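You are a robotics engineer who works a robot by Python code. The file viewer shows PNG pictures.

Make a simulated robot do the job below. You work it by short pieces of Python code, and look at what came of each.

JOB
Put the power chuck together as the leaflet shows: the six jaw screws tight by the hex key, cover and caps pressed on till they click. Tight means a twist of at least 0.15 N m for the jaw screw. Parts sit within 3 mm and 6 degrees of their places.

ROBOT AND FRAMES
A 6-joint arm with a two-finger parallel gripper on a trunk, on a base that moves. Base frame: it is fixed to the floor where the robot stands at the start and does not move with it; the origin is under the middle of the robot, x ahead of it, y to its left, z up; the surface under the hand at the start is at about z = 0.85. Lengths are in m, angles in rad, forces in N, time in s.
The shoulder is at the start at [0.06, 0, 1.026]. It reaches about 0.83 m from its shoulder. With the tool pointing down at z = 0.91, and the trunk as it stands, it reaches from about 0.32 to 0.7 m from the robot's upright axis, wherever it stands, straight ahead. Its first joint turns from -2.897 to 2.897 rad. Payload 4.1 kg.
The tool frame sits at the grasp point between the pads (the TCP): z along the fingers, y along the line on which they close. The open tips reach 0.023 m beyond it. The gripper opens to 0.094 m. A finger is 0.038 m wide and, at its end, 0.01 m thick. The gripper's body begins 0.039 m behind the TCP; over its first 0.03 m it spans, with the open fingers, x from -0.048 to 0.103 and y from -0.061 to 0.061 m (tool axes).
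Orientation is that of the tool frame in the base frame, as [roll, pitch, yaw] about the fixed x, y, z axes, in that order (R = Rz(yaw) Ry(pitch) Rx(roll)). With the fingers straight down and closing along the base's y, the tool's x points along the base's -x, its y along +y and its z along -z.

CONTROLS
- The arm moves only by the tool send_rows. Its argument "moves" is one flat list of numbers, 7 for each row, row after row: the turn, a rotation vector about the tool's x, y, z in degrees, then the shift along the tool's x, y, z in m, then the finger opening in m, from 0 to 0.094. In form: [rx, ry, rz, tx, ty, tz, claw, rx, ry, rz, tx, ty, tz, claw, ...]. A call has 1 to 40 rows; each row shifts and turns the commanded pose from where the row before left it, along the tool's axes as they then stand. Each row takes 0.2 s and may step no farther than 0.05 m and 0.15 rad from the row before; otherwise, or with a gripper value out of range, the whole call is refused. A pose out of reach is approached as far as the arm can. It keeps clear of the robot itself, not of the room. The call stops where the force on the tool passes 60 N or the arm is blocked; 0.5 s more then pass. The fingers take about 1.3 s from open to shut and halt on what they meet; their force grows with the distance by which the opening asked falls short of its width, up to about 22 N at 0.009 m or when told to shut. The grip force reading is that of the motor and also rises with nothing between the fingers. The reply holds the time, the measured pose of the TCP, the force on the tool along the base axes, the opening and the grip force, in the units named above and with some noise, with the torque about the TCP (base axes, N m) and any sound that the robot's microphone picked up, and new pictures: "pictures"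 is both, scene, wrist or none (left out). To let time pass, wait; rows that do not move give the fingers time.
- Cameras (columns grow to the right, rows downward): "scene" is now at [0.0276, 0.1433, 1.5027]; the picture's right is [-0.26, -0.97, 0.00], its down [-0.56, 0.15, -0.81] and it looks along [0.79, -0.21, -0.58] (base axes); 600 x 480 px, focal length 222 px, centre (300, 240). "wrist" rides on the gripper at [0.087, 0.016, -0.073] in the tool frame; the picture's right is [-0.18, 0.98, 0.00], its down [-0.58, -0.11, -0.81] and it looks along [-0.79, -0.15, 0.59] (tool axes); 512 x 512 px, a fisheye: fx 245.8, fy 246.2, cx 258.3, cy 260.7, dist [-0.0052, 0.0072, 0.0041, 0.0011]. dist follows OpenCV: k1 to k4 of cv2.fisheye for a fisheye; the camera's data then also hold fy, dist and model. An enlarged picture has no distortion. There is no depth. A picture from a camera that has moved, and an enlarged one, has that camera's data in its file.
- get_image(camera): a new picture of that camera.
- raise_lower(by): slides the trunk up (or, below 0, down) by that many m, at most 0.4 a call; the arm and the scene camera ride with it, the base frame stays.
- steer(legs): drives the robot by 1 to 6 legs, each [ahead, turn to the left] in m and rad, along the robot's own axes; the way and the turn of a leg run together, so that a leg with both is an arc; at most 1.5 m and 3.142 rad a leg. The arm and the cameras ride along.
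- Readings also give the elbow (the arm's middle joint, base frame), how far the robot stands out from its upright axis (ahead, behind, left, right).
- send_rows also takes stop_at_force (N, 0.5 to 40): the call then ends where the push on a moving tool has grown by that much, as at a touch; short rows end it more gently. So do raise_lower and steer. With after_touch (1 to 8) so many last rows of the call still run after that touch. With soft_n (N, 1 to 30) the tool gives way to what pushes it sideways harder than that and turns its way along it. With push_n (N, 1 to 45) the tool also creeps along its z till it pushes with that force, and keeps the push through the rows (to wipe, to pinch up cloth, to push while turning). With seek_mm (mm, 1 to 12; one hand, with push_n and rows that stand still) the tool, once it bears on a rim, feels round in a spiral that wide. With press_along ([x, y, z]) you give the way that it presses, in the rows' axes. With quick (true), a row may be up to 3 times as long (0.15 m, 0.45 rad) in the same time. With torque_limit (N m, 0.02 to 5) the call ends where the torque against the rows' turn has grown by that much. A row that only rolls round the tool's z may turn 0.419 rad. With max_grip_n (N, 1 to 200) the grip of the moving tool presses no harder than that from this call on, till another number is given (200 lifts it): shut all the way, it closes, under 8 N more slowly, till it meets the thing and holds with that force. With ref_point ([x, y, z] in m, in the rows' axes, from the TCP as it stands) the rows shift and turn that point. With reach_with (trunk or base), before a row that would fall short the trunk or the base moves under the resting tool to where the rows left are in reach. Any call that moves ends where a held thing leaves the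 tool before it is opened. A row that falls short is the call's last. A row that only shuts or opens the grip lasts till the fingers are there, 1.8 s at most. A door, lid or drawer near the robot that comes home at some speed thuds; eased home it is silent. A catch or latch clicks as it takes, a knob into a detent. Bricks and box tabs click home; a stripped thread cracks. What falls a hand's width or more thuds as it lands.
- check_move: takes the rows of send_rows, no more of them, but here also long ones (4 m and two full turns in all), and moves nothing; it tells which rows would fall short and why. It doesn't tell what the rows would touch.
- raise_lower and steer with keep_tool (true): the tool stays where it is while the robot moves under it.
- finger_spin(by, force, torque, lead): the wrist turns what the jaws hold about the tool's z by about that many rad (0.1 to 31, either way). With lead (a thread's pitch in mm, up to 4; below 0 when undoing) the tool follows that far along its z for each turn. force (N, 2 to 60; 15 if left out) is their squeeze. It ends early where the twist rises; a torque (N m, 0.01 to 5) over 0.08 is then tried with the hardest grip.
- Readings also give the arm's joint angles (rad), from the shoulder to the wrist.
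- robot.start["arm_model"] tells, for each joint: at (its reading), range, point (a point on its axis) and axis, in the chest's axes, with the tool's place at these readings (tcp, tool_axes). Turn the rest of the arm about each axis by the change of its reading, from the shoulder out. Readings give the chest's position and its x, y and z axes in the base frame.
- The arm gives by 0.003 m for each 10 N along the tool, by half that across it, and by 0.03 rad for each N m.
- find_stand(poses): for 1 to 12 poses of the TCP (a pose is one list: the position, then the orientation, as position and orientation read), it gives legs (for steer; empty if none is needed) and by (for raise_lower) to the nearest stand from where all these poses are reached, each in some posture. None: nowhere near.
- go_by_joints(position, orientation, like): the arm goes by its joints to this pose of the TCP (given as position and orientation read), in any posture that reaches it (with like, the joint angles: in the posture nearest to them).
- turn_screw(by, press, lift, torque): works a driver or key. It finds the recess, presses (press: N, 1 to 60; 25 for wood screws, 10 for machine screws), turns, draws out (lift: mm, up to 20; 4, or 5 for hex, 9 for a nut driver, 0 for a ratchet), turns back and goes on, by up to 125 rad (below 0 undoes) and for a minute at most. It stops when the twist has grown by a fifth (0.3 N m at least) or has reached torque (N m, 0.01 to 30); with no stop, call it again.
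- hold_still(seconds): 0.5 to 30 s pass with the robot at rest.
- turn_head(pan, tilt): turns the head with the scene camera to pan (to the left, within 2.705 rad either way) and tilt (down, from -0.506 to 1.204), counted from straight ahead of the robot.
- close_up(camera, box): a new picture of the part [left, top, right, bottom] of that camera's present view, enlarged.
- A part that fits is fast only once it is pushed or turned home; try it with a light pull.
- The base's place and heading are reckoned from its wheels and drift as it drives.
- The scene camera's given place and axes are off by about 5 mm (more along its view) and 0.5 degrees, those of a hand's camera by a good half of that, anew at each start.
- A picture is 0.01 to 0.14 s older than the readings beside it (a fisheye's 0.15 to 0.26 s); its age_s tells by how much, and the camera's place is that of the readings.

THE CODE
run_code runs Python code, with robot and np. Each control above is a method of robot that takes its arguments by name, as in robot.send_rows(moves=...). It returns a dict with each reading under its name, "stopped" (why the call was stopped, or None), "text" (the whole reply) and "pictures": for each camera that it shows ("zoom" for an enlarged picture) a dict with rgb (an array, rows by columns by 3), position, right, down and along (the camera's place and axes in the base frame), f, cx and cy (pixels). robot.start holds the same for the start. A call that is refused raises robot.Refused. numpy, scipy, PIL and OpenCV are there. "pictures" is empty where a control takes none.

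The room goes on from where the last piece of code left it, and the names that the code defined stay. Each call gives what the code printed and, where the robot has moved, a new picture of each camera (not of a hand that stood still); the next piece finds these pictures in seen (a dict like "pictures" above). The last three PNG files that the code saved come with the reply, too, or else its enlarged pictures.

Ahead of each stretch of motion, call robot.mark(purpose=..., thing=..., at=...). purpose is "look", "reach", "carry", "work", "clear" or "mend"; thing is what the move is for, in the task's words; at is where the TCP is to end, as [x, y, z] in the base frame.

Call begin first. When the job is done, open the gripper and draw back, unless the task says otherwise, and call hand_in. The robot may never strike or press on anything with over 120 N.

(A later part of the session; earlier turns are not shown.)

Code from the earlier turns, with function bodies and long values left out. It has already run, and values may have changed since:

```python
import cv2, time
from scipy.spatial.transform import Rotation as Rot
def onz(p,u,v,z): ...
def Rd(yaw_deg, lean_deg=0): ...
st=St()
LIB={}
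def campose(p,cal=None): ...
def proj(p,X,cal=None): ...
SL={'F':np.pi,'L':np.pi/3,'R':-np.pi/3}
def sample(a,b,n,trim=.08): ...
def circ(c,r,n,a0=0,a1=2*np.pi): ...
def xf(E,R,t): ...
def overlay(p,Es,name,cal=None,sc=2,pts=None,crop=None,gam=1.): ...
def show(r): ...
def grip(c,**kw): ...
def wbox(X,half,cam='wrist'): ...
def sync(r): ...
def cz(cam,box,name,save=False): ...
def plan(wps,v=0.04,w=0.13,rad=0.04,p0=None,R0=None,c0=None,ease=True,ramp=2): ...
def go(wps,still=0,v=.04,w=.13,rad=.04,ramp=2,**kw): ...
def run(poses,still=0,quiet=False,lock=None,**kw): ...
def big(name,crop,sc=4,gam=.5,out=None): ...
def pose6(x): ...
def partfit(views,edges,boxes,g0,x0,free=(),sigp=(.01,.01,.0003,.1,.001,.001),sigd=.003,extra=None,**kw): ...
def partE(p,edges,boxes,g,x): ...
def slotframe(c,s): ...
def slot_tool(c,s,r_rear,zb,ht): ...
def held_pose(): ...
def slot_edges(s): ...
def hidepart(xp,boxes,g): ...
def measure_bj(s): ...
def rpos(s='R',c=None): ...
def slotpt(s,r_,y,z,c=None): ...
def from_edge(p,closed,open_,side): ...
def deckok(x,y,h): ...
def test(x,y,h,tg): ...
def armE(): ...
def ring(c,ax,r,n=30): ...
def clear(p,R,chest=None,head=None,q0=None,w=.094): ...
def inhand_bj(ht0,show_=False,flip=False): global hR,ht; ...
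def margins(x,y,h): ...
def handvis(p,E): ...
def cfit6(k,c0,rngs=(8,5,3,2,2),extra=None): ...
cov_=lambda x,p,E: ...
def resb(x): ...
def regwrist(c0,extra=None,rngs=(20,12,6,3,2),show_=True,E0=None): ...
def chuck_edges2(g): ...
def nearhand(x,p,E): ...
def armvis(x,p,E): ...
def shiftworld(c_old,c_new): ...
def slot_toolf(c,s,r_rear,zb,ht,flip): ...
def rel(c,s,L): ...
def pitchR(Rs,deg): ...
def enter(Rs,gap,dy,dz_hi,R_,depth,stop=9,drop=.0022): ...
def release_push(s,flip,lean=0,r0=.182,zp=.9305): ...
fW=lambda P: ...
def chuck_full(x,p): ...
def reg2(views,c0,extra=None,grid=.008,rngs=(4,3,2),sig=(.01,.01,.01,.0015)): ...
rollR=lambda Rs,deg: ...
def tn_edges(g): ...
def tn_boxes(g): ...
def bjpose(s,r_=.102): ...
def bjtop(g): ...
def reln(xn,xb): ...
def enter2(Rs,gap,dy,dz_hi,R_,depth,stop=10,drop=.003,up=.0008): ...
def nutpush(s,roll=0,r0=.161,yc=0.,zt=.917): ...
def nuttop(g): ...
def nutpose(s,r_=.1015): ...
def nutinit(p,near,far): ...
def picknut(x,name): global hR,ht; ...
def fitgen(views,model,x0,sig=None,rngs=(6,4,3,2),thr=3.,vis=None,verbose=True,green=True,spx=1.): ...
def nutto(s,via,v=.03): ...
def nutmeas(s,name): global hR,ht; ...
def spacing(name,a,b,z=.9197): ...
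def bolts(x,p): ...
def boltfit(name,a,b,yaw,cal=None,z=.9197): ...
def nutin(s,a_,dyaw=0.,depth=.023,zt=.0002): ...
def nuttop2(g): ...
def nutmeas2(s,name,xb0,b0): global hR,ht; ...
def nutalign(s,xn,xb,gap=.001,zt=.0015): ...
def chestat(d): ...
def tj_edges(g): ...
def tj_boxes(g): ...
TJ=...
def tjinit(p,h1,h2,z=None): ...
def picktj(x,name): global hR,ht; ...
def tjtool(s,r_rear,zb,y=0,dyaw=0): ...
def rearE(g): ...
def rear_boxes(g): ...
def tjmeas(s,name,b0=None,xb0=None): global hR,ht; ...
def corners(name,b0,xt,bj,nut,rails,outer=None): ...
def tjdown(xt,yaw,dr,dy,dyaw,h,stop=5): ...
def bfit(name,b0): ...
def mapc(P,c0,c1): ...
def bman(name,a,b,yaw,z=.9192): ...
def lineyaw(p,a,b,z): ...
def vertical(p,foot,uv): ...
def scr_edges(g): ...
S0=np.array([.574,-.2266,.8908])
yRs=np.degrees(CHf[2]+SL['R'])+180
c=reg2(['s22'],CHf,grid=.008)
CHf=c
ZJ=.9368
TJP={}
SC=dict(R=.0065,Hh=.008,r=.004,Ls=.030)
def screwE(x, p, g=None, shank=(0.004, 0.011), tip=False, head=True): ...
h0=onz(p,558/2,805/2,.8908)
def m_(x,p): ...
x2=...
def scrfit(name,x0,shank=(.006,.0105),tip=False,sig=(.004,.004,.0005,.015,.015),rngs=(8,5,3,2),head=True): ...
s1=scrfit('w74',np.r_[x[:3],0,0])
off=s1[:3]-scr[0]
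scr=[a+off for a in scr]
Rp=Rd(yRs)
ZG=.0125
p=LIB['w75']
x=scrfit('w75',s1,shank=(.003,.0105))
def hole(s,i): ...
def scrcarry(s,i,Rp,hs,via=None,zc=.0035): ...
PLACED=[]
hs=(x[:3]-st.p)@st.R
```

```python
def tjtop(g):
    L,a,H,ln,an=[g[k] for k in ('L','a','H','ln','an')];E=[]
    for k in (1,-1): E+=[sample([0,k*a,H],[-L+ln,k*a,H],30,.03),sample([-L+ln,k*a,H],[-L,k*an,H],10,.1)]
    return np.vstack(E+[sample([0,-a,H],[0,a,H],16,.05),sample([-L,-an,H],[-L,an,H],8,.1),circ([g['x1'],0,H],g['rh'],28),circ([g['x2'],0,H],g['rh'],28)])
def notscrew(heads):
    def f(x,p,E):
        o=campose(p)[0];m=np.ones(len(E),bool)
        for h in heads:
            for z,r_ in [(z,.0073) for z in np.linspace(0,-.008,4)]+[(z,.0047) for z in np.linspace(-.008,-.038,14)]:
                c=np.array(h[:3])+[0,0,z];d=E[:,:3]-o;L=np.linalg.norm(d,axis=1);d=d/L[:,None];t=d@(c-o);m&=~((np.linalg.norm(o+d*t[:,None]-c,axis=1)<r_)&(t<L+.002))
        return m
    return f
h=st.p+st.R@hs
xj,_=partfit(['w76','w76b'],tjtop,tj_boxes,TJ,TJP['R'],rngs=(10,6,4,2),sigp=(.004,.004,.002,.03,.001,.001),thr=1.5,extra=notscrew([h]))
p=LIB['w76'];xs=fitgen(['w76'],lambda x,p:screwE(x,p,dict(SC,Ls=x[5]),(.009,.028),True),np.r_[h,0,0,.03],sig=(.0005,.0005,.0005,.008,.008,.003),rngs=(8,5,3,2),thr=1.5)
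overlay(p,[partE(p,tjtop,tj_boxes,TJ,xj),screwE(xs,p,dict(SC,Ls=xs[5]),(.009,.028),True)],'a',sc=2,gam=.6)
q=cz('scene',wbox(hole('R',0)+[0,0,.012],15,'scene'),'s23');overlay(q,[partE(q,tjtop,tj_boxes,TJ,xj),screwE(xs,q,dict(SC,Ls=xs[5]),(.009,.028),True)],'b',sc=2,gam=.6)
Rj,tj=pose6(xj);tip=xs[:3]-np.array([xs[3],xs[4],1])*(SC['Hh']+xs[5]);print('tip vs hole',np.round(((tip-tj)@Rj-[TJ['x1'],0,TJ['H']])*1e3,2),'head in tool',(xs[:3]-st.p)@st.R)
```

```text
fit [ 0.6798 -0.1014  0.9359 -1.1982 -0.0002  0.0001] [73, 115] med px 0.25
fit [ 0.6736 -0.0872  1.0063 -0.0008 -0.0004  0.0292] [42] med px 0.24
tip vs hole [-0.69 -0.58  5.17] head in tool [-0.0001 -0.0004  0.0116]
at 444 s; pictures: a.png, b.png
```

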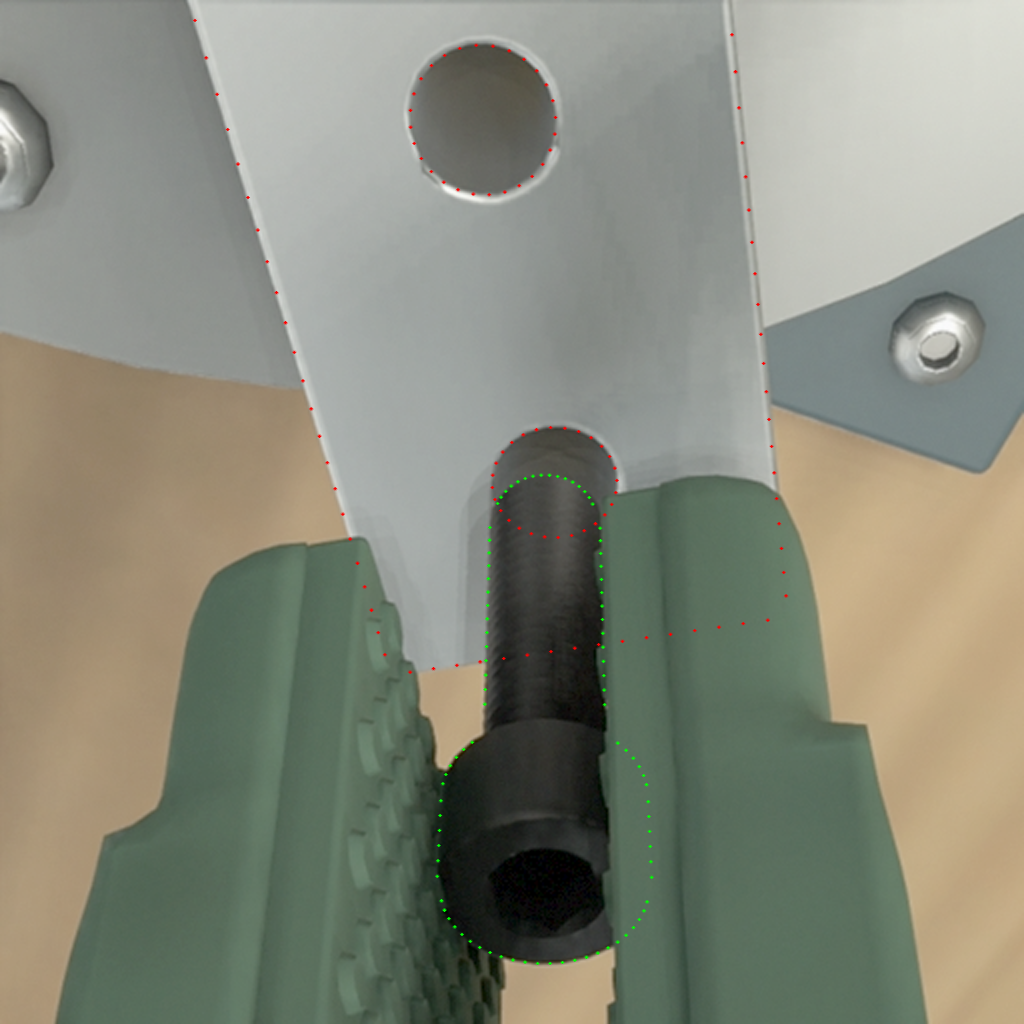

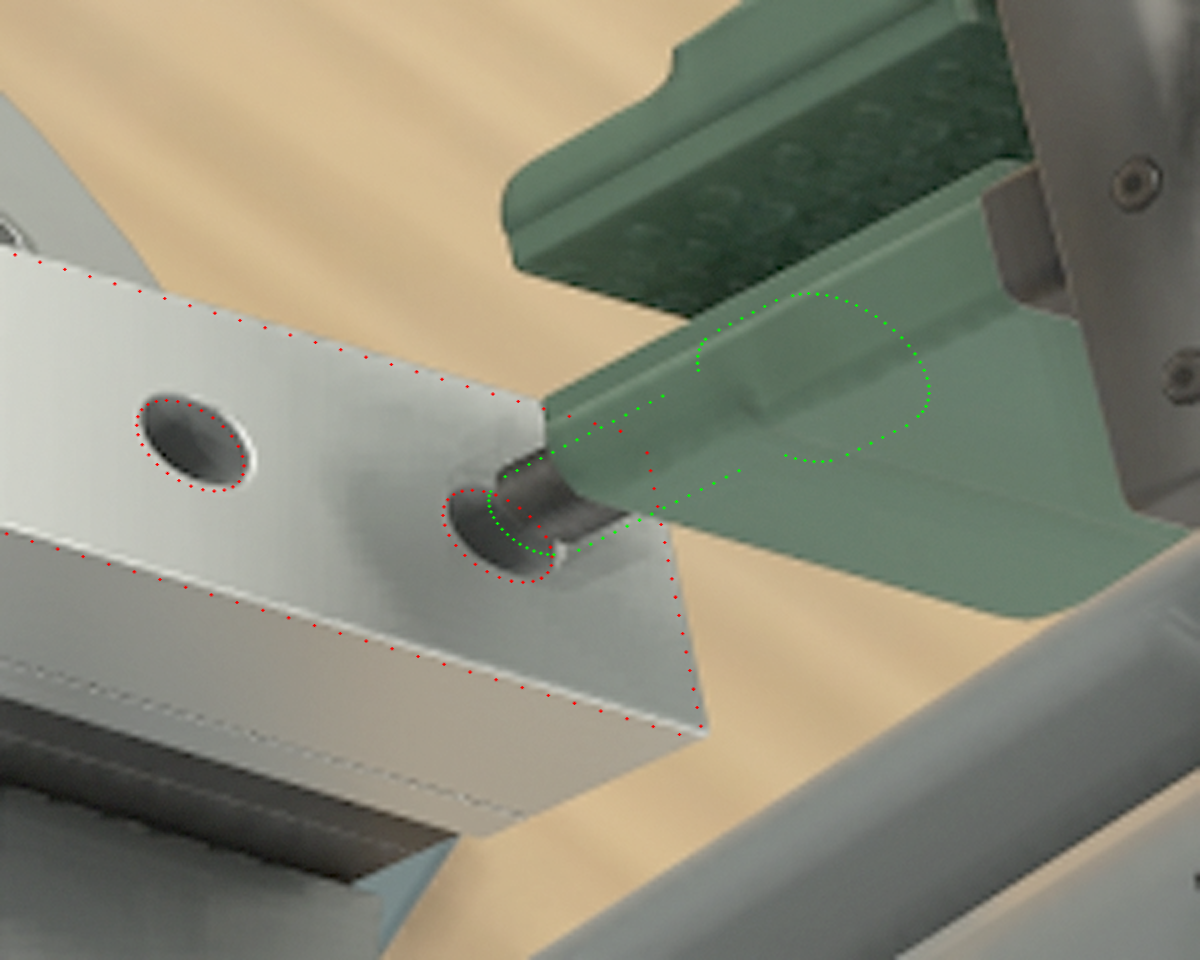

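```python
def isgreen(p,uv,k=5):
    im=p['rgb'].astype(int);g=(im[...,1]>im[...,0]+8)&(im[...,1]>im[...,2]+4);g=cv2.dilate(g.astype(np.uint8),np.ones((k,k),np.uint8))
    u=np.clip(uv[:,0].astype(int),0,im.shape[1]-1);v=np.clip(uv[:,1].astype(int),0,im.shape[0]-1);return g[v,u]>0
def alignview(name,xj,heads):
    p=LIB[name];o,R=campose(p);ns=notscrew(heads)
    def mdl(x,p): return xf(tjtop(TJ),pose6(xj)[0],xj[:3]+R[:,0]*x[0]+R[:,1]*x[1])
    x=fitgen([name],mdl,[0,0],sig=(.003,.003),rngs=(8,5,3,2),thr=1.5,vis=lambda x,p,E:ns(x,p,E)&~isgreen(p,proj(p,E[:,:3])),verbose=False)
    q=dict(p);q['position']=np.array(p['position'])-R[:,0]*x[0]-R[:,1]*x[1];LIB[name+'a']=q;return name+'a'
va=alignview('s23',xj,[h])
xs=fitgen(['w76',va],lambda x,p:screwE(x,p,dict(SC,Ls=x[5]),(.009,.028),True),xs,sig=(.0005,.0005,.0005,.015,.015,.003),rngs=(6,4,3,2),thr=1.5,vis=lambda x,p,E:~isgreen(p,proj(p,E[:,:3])))
q=LIB[va];overlay(q,[partE(q,tjtop,tj_boxes,TJ,xj),screwE(xs,q,dict(SC,Ls=xs[5]),(.009,.028),True)],'b',sc=6,gam=.6,crop=(200,200,360,310))
tip=xs[:3]-np.array([xs[3],xs[4],1])*(SC['Hh']+xs[5]);print('tip vs hole',np.round(((tip-tj)@Rj-[TJ['x1'],0,TJ['H']])*1e3,2),'head in tool',(xs[:3]-st.p)@st.R)
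```

```text
fit [ 0.6736 -0.087   1.0066 -0.0002 -0.0117  0.0286] [41, 21] med px 0.25
tip vs hole [-1.32 -0.42  6.11] head in tool [ 0.0002 -0.0003  0.0113]
at 444 s; pictures: b.png
```

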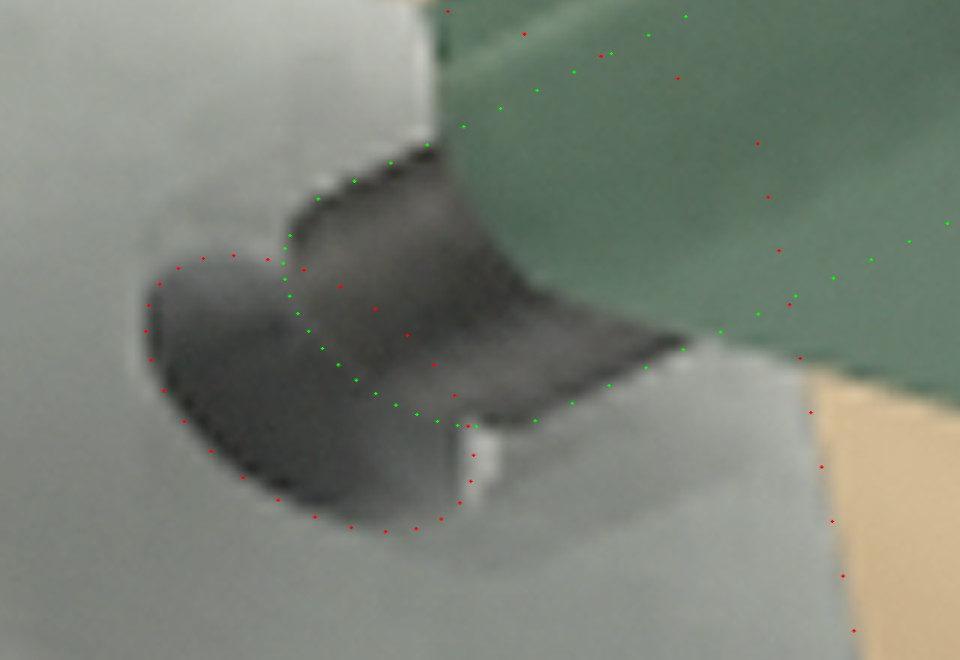

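```python
SC['Lc']=.0288
def scrdown(Rj,dx,dy,h,stop=3.5):
    a=st.cp+Rj@[dx,dy,0];c0=st.cp.copy()
    ps=[(a+[0,0,-.001],st.cR,0.)]+plan([(a+[0,0,-h-.002],)],p0=a+[0,0,-.001],v=.0013,ramp=0)
    ps+=plan([(a+[0,0,-h-.020],)],p0=ps[-1][0],v=.004,ramp=0);ps+=plan([(a+[0,0,-h-.026],)],p0=ps[-1][0],v=.0012,ramp=0)
    r=run(ps,stop_at_force=stop,quiet=True);r2=robot.hold_still(seconds=.5);show(r2);print(r['stopped'],'moved',np.round((st.m-c0)@Rj*1e3,1),'depth of chamfer start',round(-((st.m-c0)[2]+h)*1e3,1));return r
r=scrdown(Rj,.0011,.00045,.0059)
cz('wrist',[200,130,310,240],'w77');big('w77',(0,0,512,512),2,.6);cz('scene',wbox(hole('R',0)+[0,0,.012],15,'scene'),'s24');big('s24',(0,0,600,480),2,.6)
```

```text
t 448.4 p [ 0.6749 -0.0881  0.9865] yaw 111.83 z-axis [-0.0037  0.0011 -1.    ] F [0.2, 0.8, 0.1] T [-0.01, 0.05, -0.03] w 0.0119 gf 21.8  
   > mean force: [-0.1, 0.29, 0.62]
None moved [  1.9   0.4 -30.2] depth of chamfer start 24.3
at 448 s; pictures: scene, wrist, w77.png, s24.png
```

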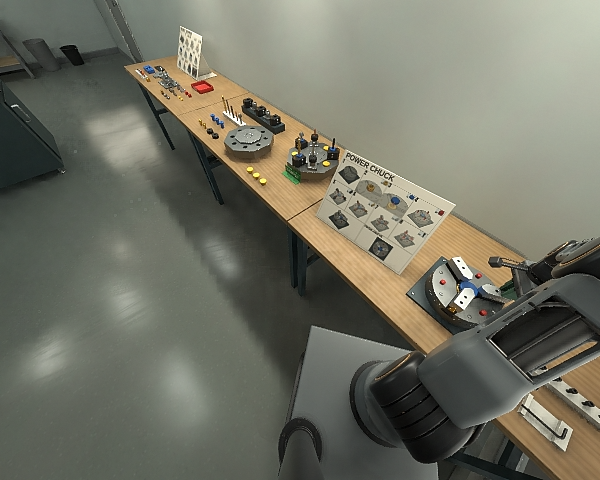

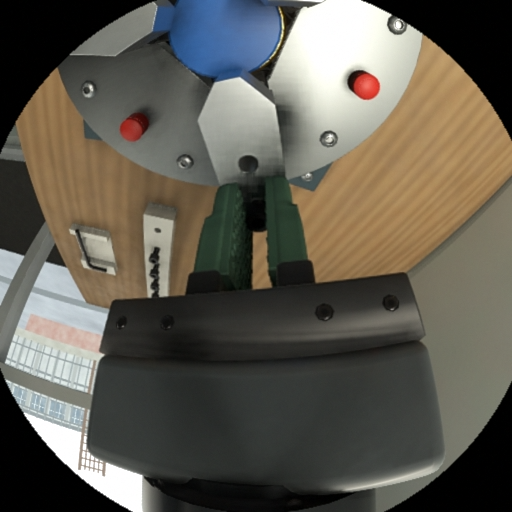

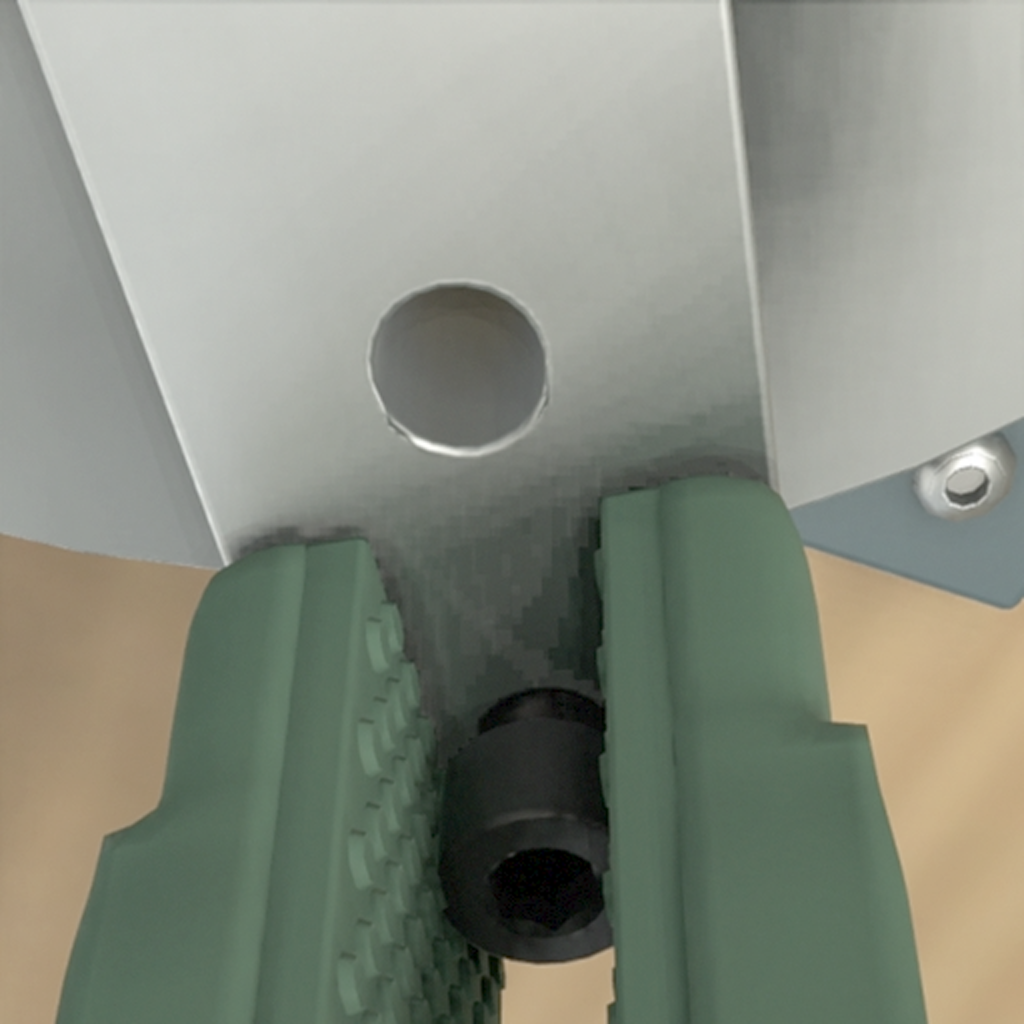

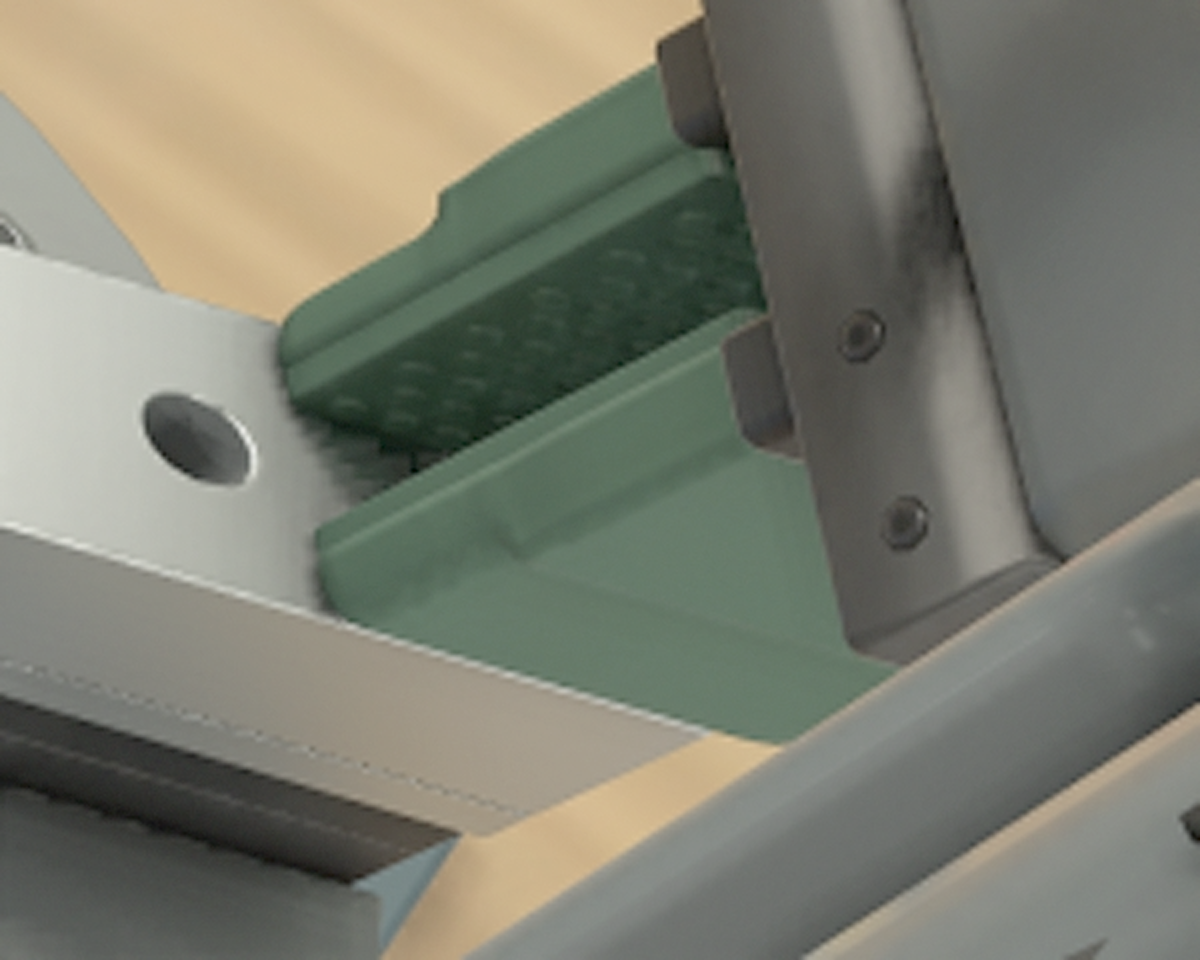

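```python
robot.mark(purpose='clear',thing='jaw screw',at=list(st.cp+[0,0,.03]))
r=run([(st.cp+[0,0,.001],st.cR,.024)],quiet=True);r=grip(.024,quiet=True);r=robot.hold_still(seconds=.5);sync(r);st.claw=.024;show(r)
def headmeas(s,i,name,box=[200,140,310,250],others=(),hz=.012):
    cz('wrist',box,name);cz('wrist',[150,40,350,240],name+'b');p=LIB[name]
    h=hole(s,i)+[0,0,hz]
    xj,_=partfit([name,name+'b'],tjtop,tj_boxes,TJ,TJP[s],rngs=(10,6,4,2),sigp=(.004,.004,.002,.03,.001,.001),thr=1.5,extra=notscrew([h]+list(others)),verbose=False)
    Rj,tj=pose6(xj);H0=tj+Rj@[TJ['x1' if i==0 else 'x2'],0,TJ['H']]
    x=fitgen([name],lambda x,p:screwE(x,p,SC,None),np.r_[H0+[0,0,hz],0,0],sig=(.0003,.0003,.004,.005,.005),rngs=(20,14,8,5,3,2),thr=1.5,verbose=False)
    overlay(p,[partE(p,tjtop,tj_boxes,TJ,xj),screwE(x,p,SC,None)],name,sc=2,gam=.5)
    print('jaw',np.round(xj[:4],4),'head vs hole',np.round((x[:3]-H0)@Rj*1e3,2));return xj,x
xj,x=headmeas('R',0,'w78')
```

```text
t 450.2 p [ 0.6754 -0.0883  0.9877] yaw 111.81 z-axis [-0.0039  0.0011 -1.    ] F [-0.8, -0.4, 0.0] T [0.01, -0.01, -0.02] w 0.0238 gf 0.1  
   > mean force: [0.29, 0.0, 0.34]
jaw [ 0.6799 -0.1005  0.9351 -1.1952] head vs hole [ 0.25  0.14 13.44]
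at 450 s; pictures: scene, wrist, w78.png
```

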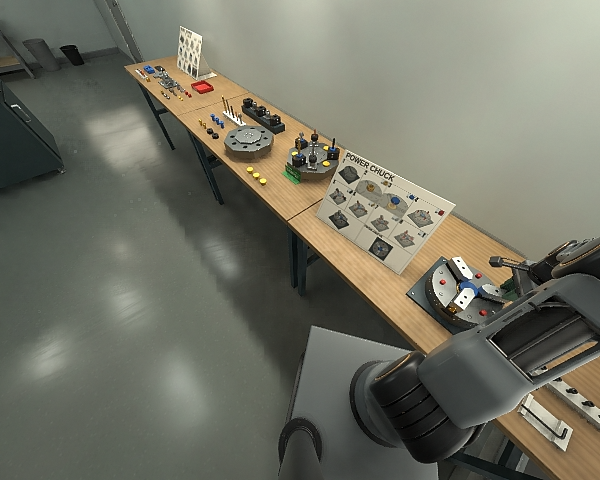

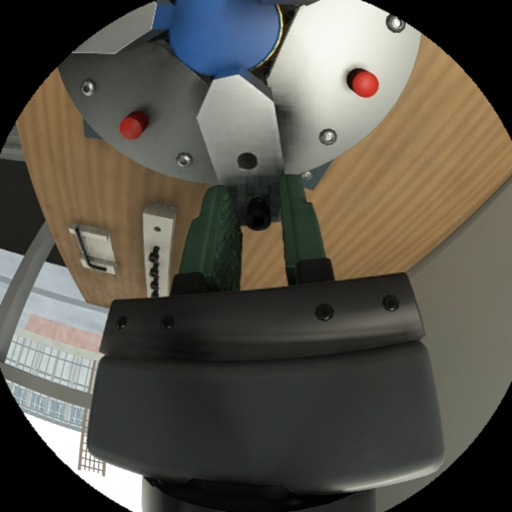

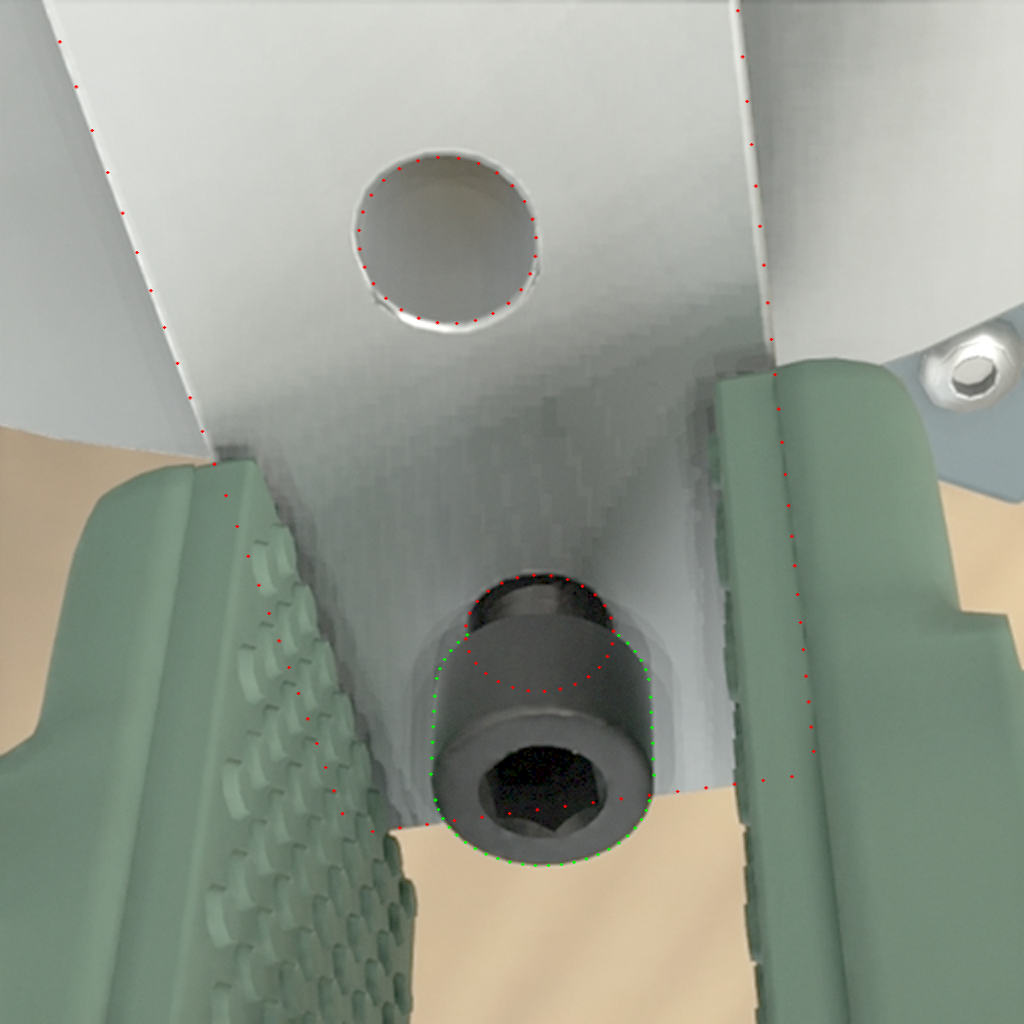

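```python
PLACED=[x[:3].copy()];HZ={('R',0):.0134}
def scrfetch(k,Rp,name,via=None):
    p0=st.cp.copy();S=scr[k]
    wps=[(p0+[0,0,.035],)]+(via or [])+[(S+[0,0,.075],Rp,.026),(S+[0,0,.035],Rp,.026)]
    ps=plan(wps,v=.035,w=.13,rad=.025,ramp=1)[:-1];ps+=plan([(S+[0,0,ZG],Rp,.024)],p0=ps[-1][0],R0=ps[-1][1],c0=.026,v=.014,ramp=1)
    worst=1
    for p,R,c_ in ps:
        if np.linalg.norm((p-p0)[:2])>.004 and np.linalg.norm(p[:2]-CHf[:2])<.135: worst=min(worst,p[2]-.0235-.979)
    print('over the chuck by',round(worst,4),len(ps));assert worst>.002
    robot.mark(purpose='reach',thing='jaw screw',at=list(S+[0,0,ZG]))
    r=run(ps,still=2,quiet=True)
    cz('wrist',[200,145,310,255],name);p=LIB[name];x=scrfit(name,np.r_[S,0,0],shank=(.0065,.0105),rngs=(24,16,10,5,3,2));q=(x[:3]-st.p)@st.R;print('in tool',q)
    overlay(p,[screwE(x,p,SC,(.0065,.0105))],'a',sc=1,gam=.6);return x,q
x,q=scrfetch(1,Rp,'w79')
```

```text
over the chuck by 0.0057 12
fit [ 0.5748 -0.2556  0.8918 -0.0014 -0.0059] [76] med px 0.42
in tool [0.0001 0.0004 0.0115]
at 453 s; pictures: scene, wrist, a.png
```

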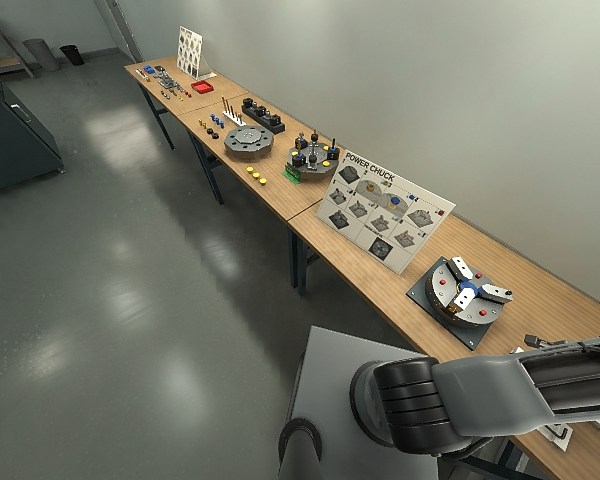

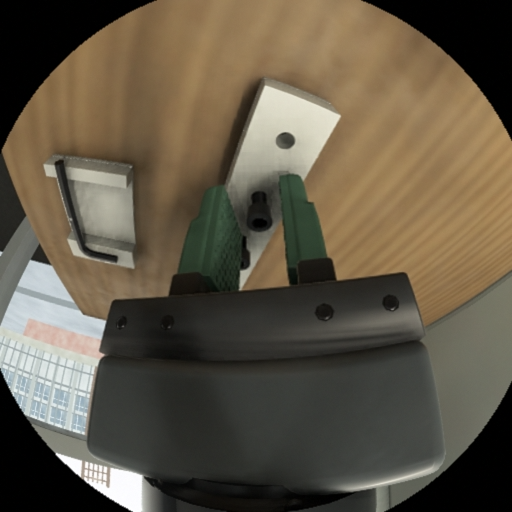

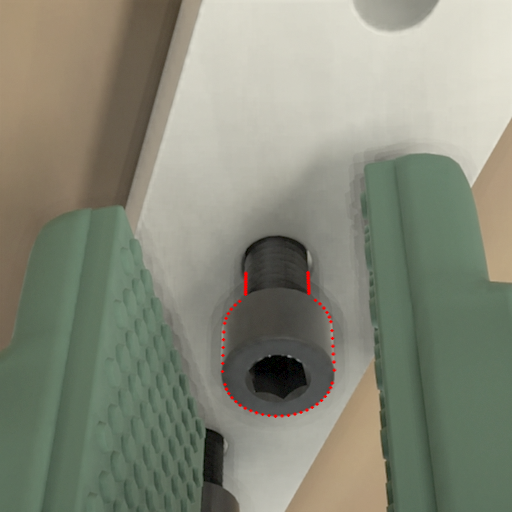

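```python
cz('wrist',[30,145,160,275],'w79key');cz('wrist',[240,90,330,180],'w79hole')
def scrmeas(s,i,name,hs,scene=True):
    cz('wrist',[200,130,310,240],name);cz('wrist',[150,40,350,240],name+'b');h=st.p+st.R@hs
    heads=[h]+[Q for Q in PLACED if np.linalg.norm((Q-h)[:2])<.04]
    xj,_=partfit([name,name+'b'],tjtop,tj_boxes,TJ,TJP[s],rngs=(14,10,6,4,2),sigp=(.004,.004,.002,.03,.001,.001),thr=1.5,extra=notscrew(heads),verbose=False)
    Rj,tj=pose6(xj);key='x1' if i==0 else 'x2';g=dict(SC,Ls=SC['Lc']);mdl=lambda x,p:screwE(x,p,g,(.009,.028),True);vis=lambda x,p,E:~isgreen(p,proj(p,E[:,:3]))
    def rep(xs,t):
        tip=xs[:3]-np.array([xs[3],xs[4],1])*(SC['Hh']+SC['Lc']);d=(tip-tj)@Rj-[TJ[key],0,TJ['H']];print(t,'tip vs hole',np.round(d*1e3,2),'lean',np.round(np.degrees(np.r_[xs[3:5],0]@Rj),2)[:2],'head in tool',np.round((xs[:3]-st.p)@st.R*1e3,2));return d
    xs=fitgen([name],mdl,np.r_[h,0,0],sig=(.0005,.0005,.0003,.02,.02),rngs=(10,6,4,2),thr=1.5,vis=vis,verbose=False);d=rep(xs,'wrist')
    overlay(LIB[name],[partE(LIB[name],tjtop,tj_boxes,TJ,xj),mdl(xs,LIB[name])],'a',sc=2,gam=.6)
    if scene:
        cz('scene',wbox(hole(s,i)+[0,0,.012],15,'scene'),name+'s');va=alignview(name+'s',xj,heads);q=LIB[va]
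        overlay(q,[partE(q,tjtop,tj_boxes,TJ,xj),mdl(xs,q)],'b',sc=4,gam=.6,crop=(160,150,420,350))
    return xj,xs,d,Rj
hs=q.copy();hs[1]=-.0002
r=grip(0.,quiet=True);print(r['gripper_width'])
r=scrcarry('R',1,Rp,hs)
if not r['stopped']: xj,xs,d,Rj=scrmeas('R',1,'w80',hs)
```

```text
0.0119
tip clearance 0.0035 16
t 457.9 p [ 0.6656 -0.0635  1.0172] yaw 111.49 z-axis [ 0.006   0.0018 -1.    ] F [0.6, 0.3, -0.2] T [-0.01, -0.01, -0.02] w 0.0119 gf 22.4  
   > mean force: [0.37, 0.17, -0.2]
   cam-cmd [ 0.9 -1.1 -0.8] tcp-cmd [ 0.5 -0.1 -1.8] deg [ 0.1  -0.34 -0.15] q [0.745, 0.618, 0.0, 1.665, 0.005, 0.855, 0.922] chest z 1.1521
wrist tip vs hole [0.76 0.68 4.85] lean [ 0.02 -1.19] head in tool [ 0.19 -0.43 11.49]
at 458 s; pictures: scene, wrist, a.png, b.png
```

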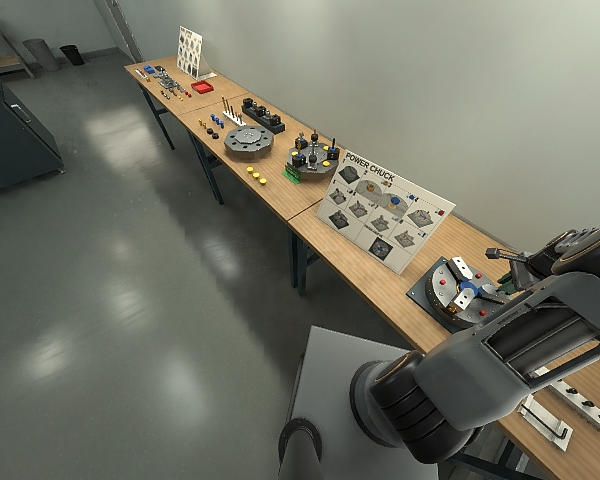

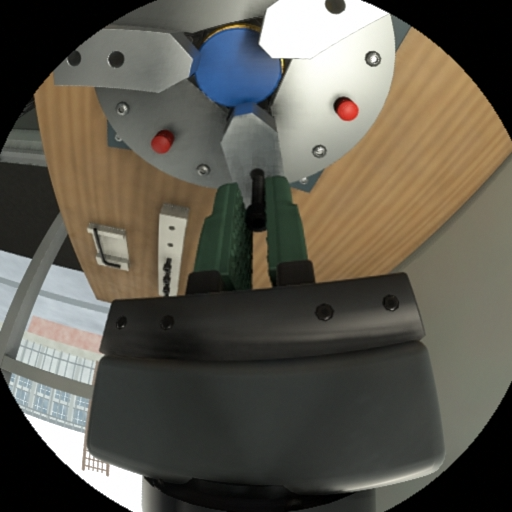

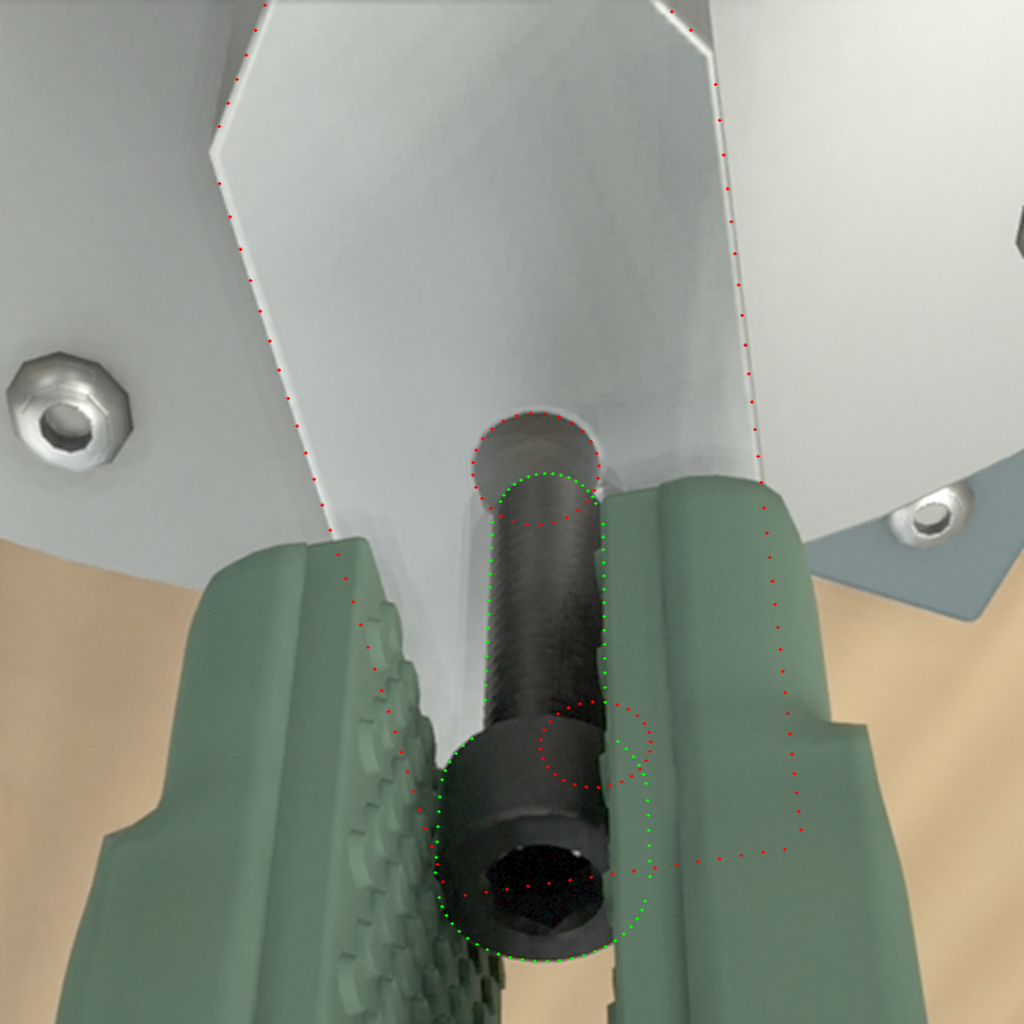

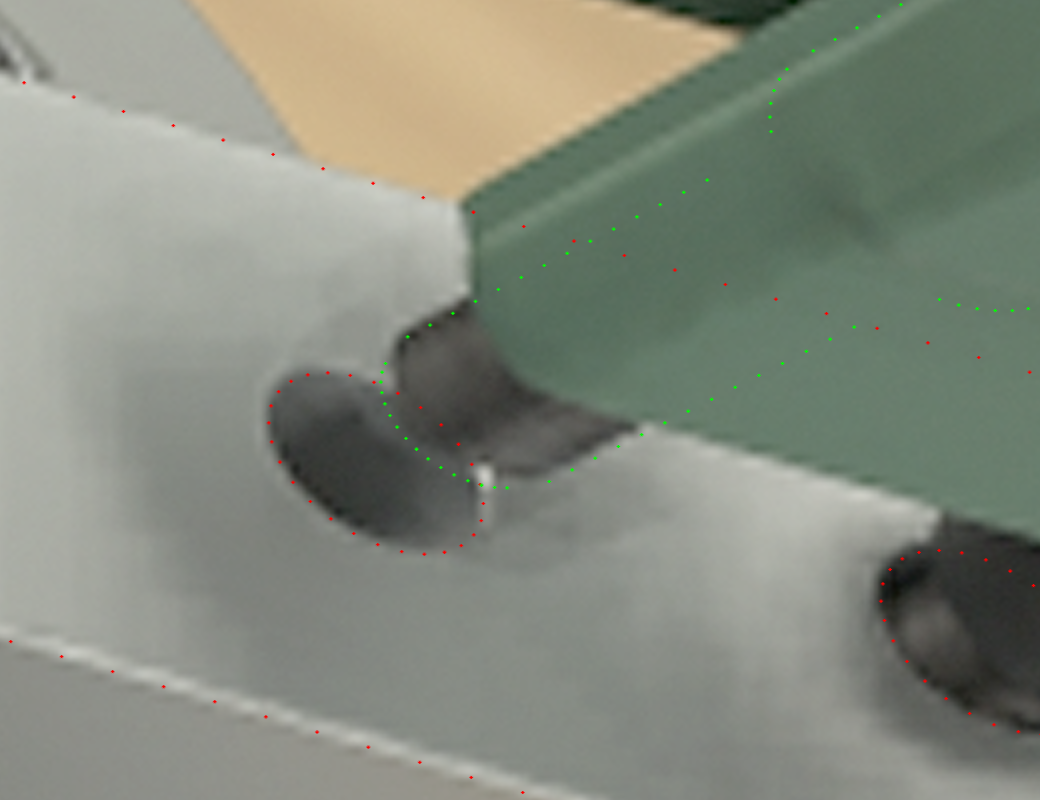

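```python
def scrplace(s,i,d,Rj,name):
    b=(st.R@[.00055,.0001,-.0009])@Rj;e=d+b;print('corrected',np.round(e*1e3,2))
    a=st.cp+Rj@[-e[0],-e[1],0];c0=st.cp.copy();h=e[2]
    ps=[(a+[0,0,-.001],st.cR,0.)]+plan([(a+[0,0,-h-.002],)],p0=a+[0,0,-.001],v=.0014,ramp=0)
    ps+=plan([(a+[0,0,-h-.021],)],p0=ps[-1][0],v=.004,ramp=0);ps+=plan([(a+[0,0,-h-.0245],)],p0=ps[-1][0],v=.0015,ramp=0)
    r=run(ps,stop_at_force=3.5);dep=-((st.m-c0)[2]+h);print('depth',round(dep*1e3,1))
    if dep<.019: return None
    robot.mark(purpose='clear',thing='jaw screw',at=list(st.cp+[0,0,.03]))
    r=grip(.024,quiet=True);r=robot.hold_still(seconds=.5);sync(r);st.claw=.024
    xj,x=headmeas(s,i,name,others=[Q for Q in PLACED if np.linalg.norm((Q-st.p)[:2])<.04]);PLACED.append(x[:3].copy());return xj,x
res=scrplace('R',1,d,Rj,'w81')
```

```text
corrected [0.21 0.78 5.75]
t 461.4 p [ 0.6648 -0.0636  0.9899] yaw 111.46 z-axis [ 0.0054  0.0033 -1.    ] F [0.2, -0.2, 0.6] T [0.0, 0.0, 0.04] w 0.0119 gf 21.8 STOP: stopped in row 14: the force on the tool changed by as much as was asked; the commanded pose now lies on the row's line, as far along as the tool got
   cam-cmd [-1.  -0.1  2.7] tcp-cmd [-2.   0.7  3.2] deg [ 0.16 -0.2  -0.13] q [0.745, 0.663, 0.0, 1.682, 0.005, 0.791, 0.922] chest z 1.1521
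depth 21.6
jaw [ 0.6795 -0.1006  0.9355 -1.1929] head vs hole [ 0.37  0.08 16.73]
at 463 s; pictures: scene, wrist, w81.png
```

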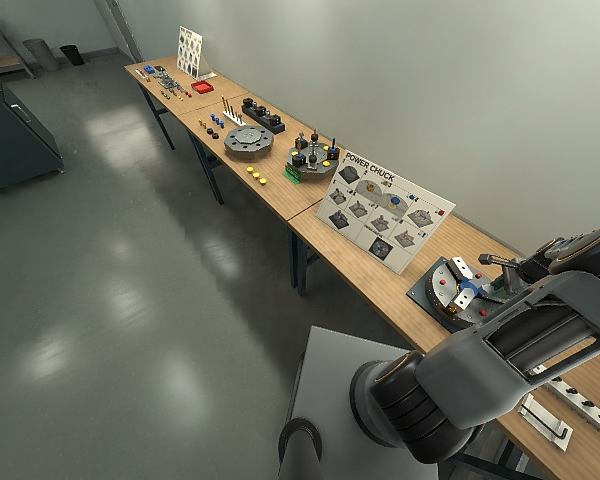

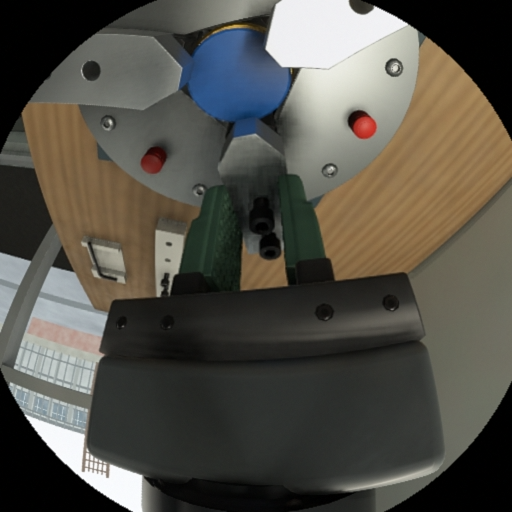

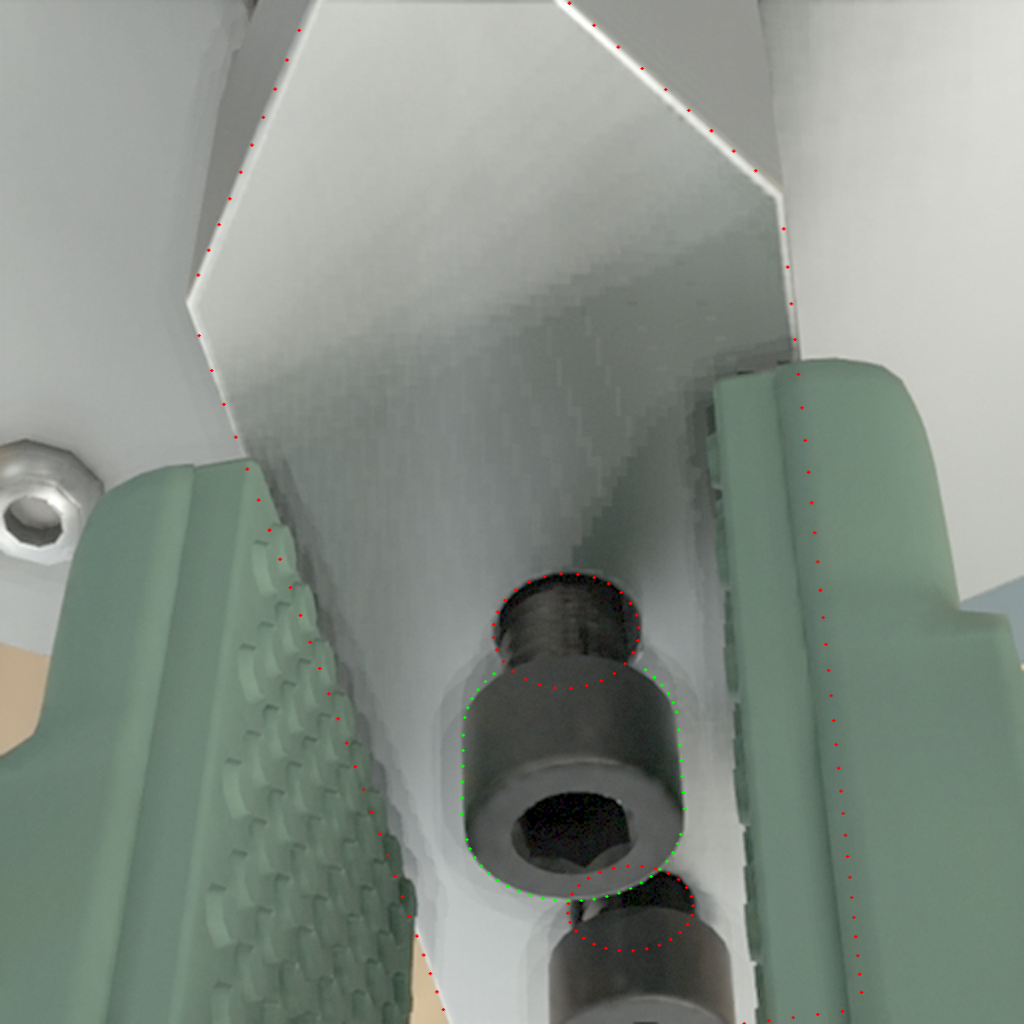

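```python
xj=res[0];Rj,tj=pose6(xj);p=cz('wrist',[220,180,310,270],'w82')
for i,hz in ((0,.0134),(1,.0167)):
    H0=tj+Rj@[TJ['x1' if i==0 else 'x2'],0,TJ['H']]
    vis=(lambda x,p,E:notscrew([PLACED[1]])(x,p,E)) if i==0 else None
    x=fitgen(['w82'],lambda x,p:screwE(x,p,SC,None),np.r_[H0+[0,0,hz],0,0],sig=(.0006,.0006,.004,.005,.005),rngs=(14,8,5,3,2),thr=1.5,vis=vis)
    print(i,np.round((x[:3]-H0)@Rj*1e3,2),'in tool',(x[:3]-st.p)@st.R)
    if i==0: xa=x
overlay(p,[partE(p,tjtop,tj_boxes,TJ,xj),screwE(x,p,SC,None),screwE(xa,p,SC,None)],'a',sc=2,gam=.45)
cz('scene',wbox(hole('R',1)+[0,0,.012],15,'scene'),'s25');big('s25',(0,0,600,480),2,.5)
```

```text
fit [ 0.6746 -0.0872  0.9768 -0.0002 -0.0003] [43] med px 0.05
0 [ 0.45  0.44 13.37] in tool [-0.0263  0.0017  0.0129]
fit [ 0.6648 -0.0637  0.9796  0.0019 -0.0002] [44] med px 0.49
1 [ 1.08 -0.05 16.14] in tool [-0.0009  0.0012  0.0102]
at 463 s; pictures: a.png, s25.png
```

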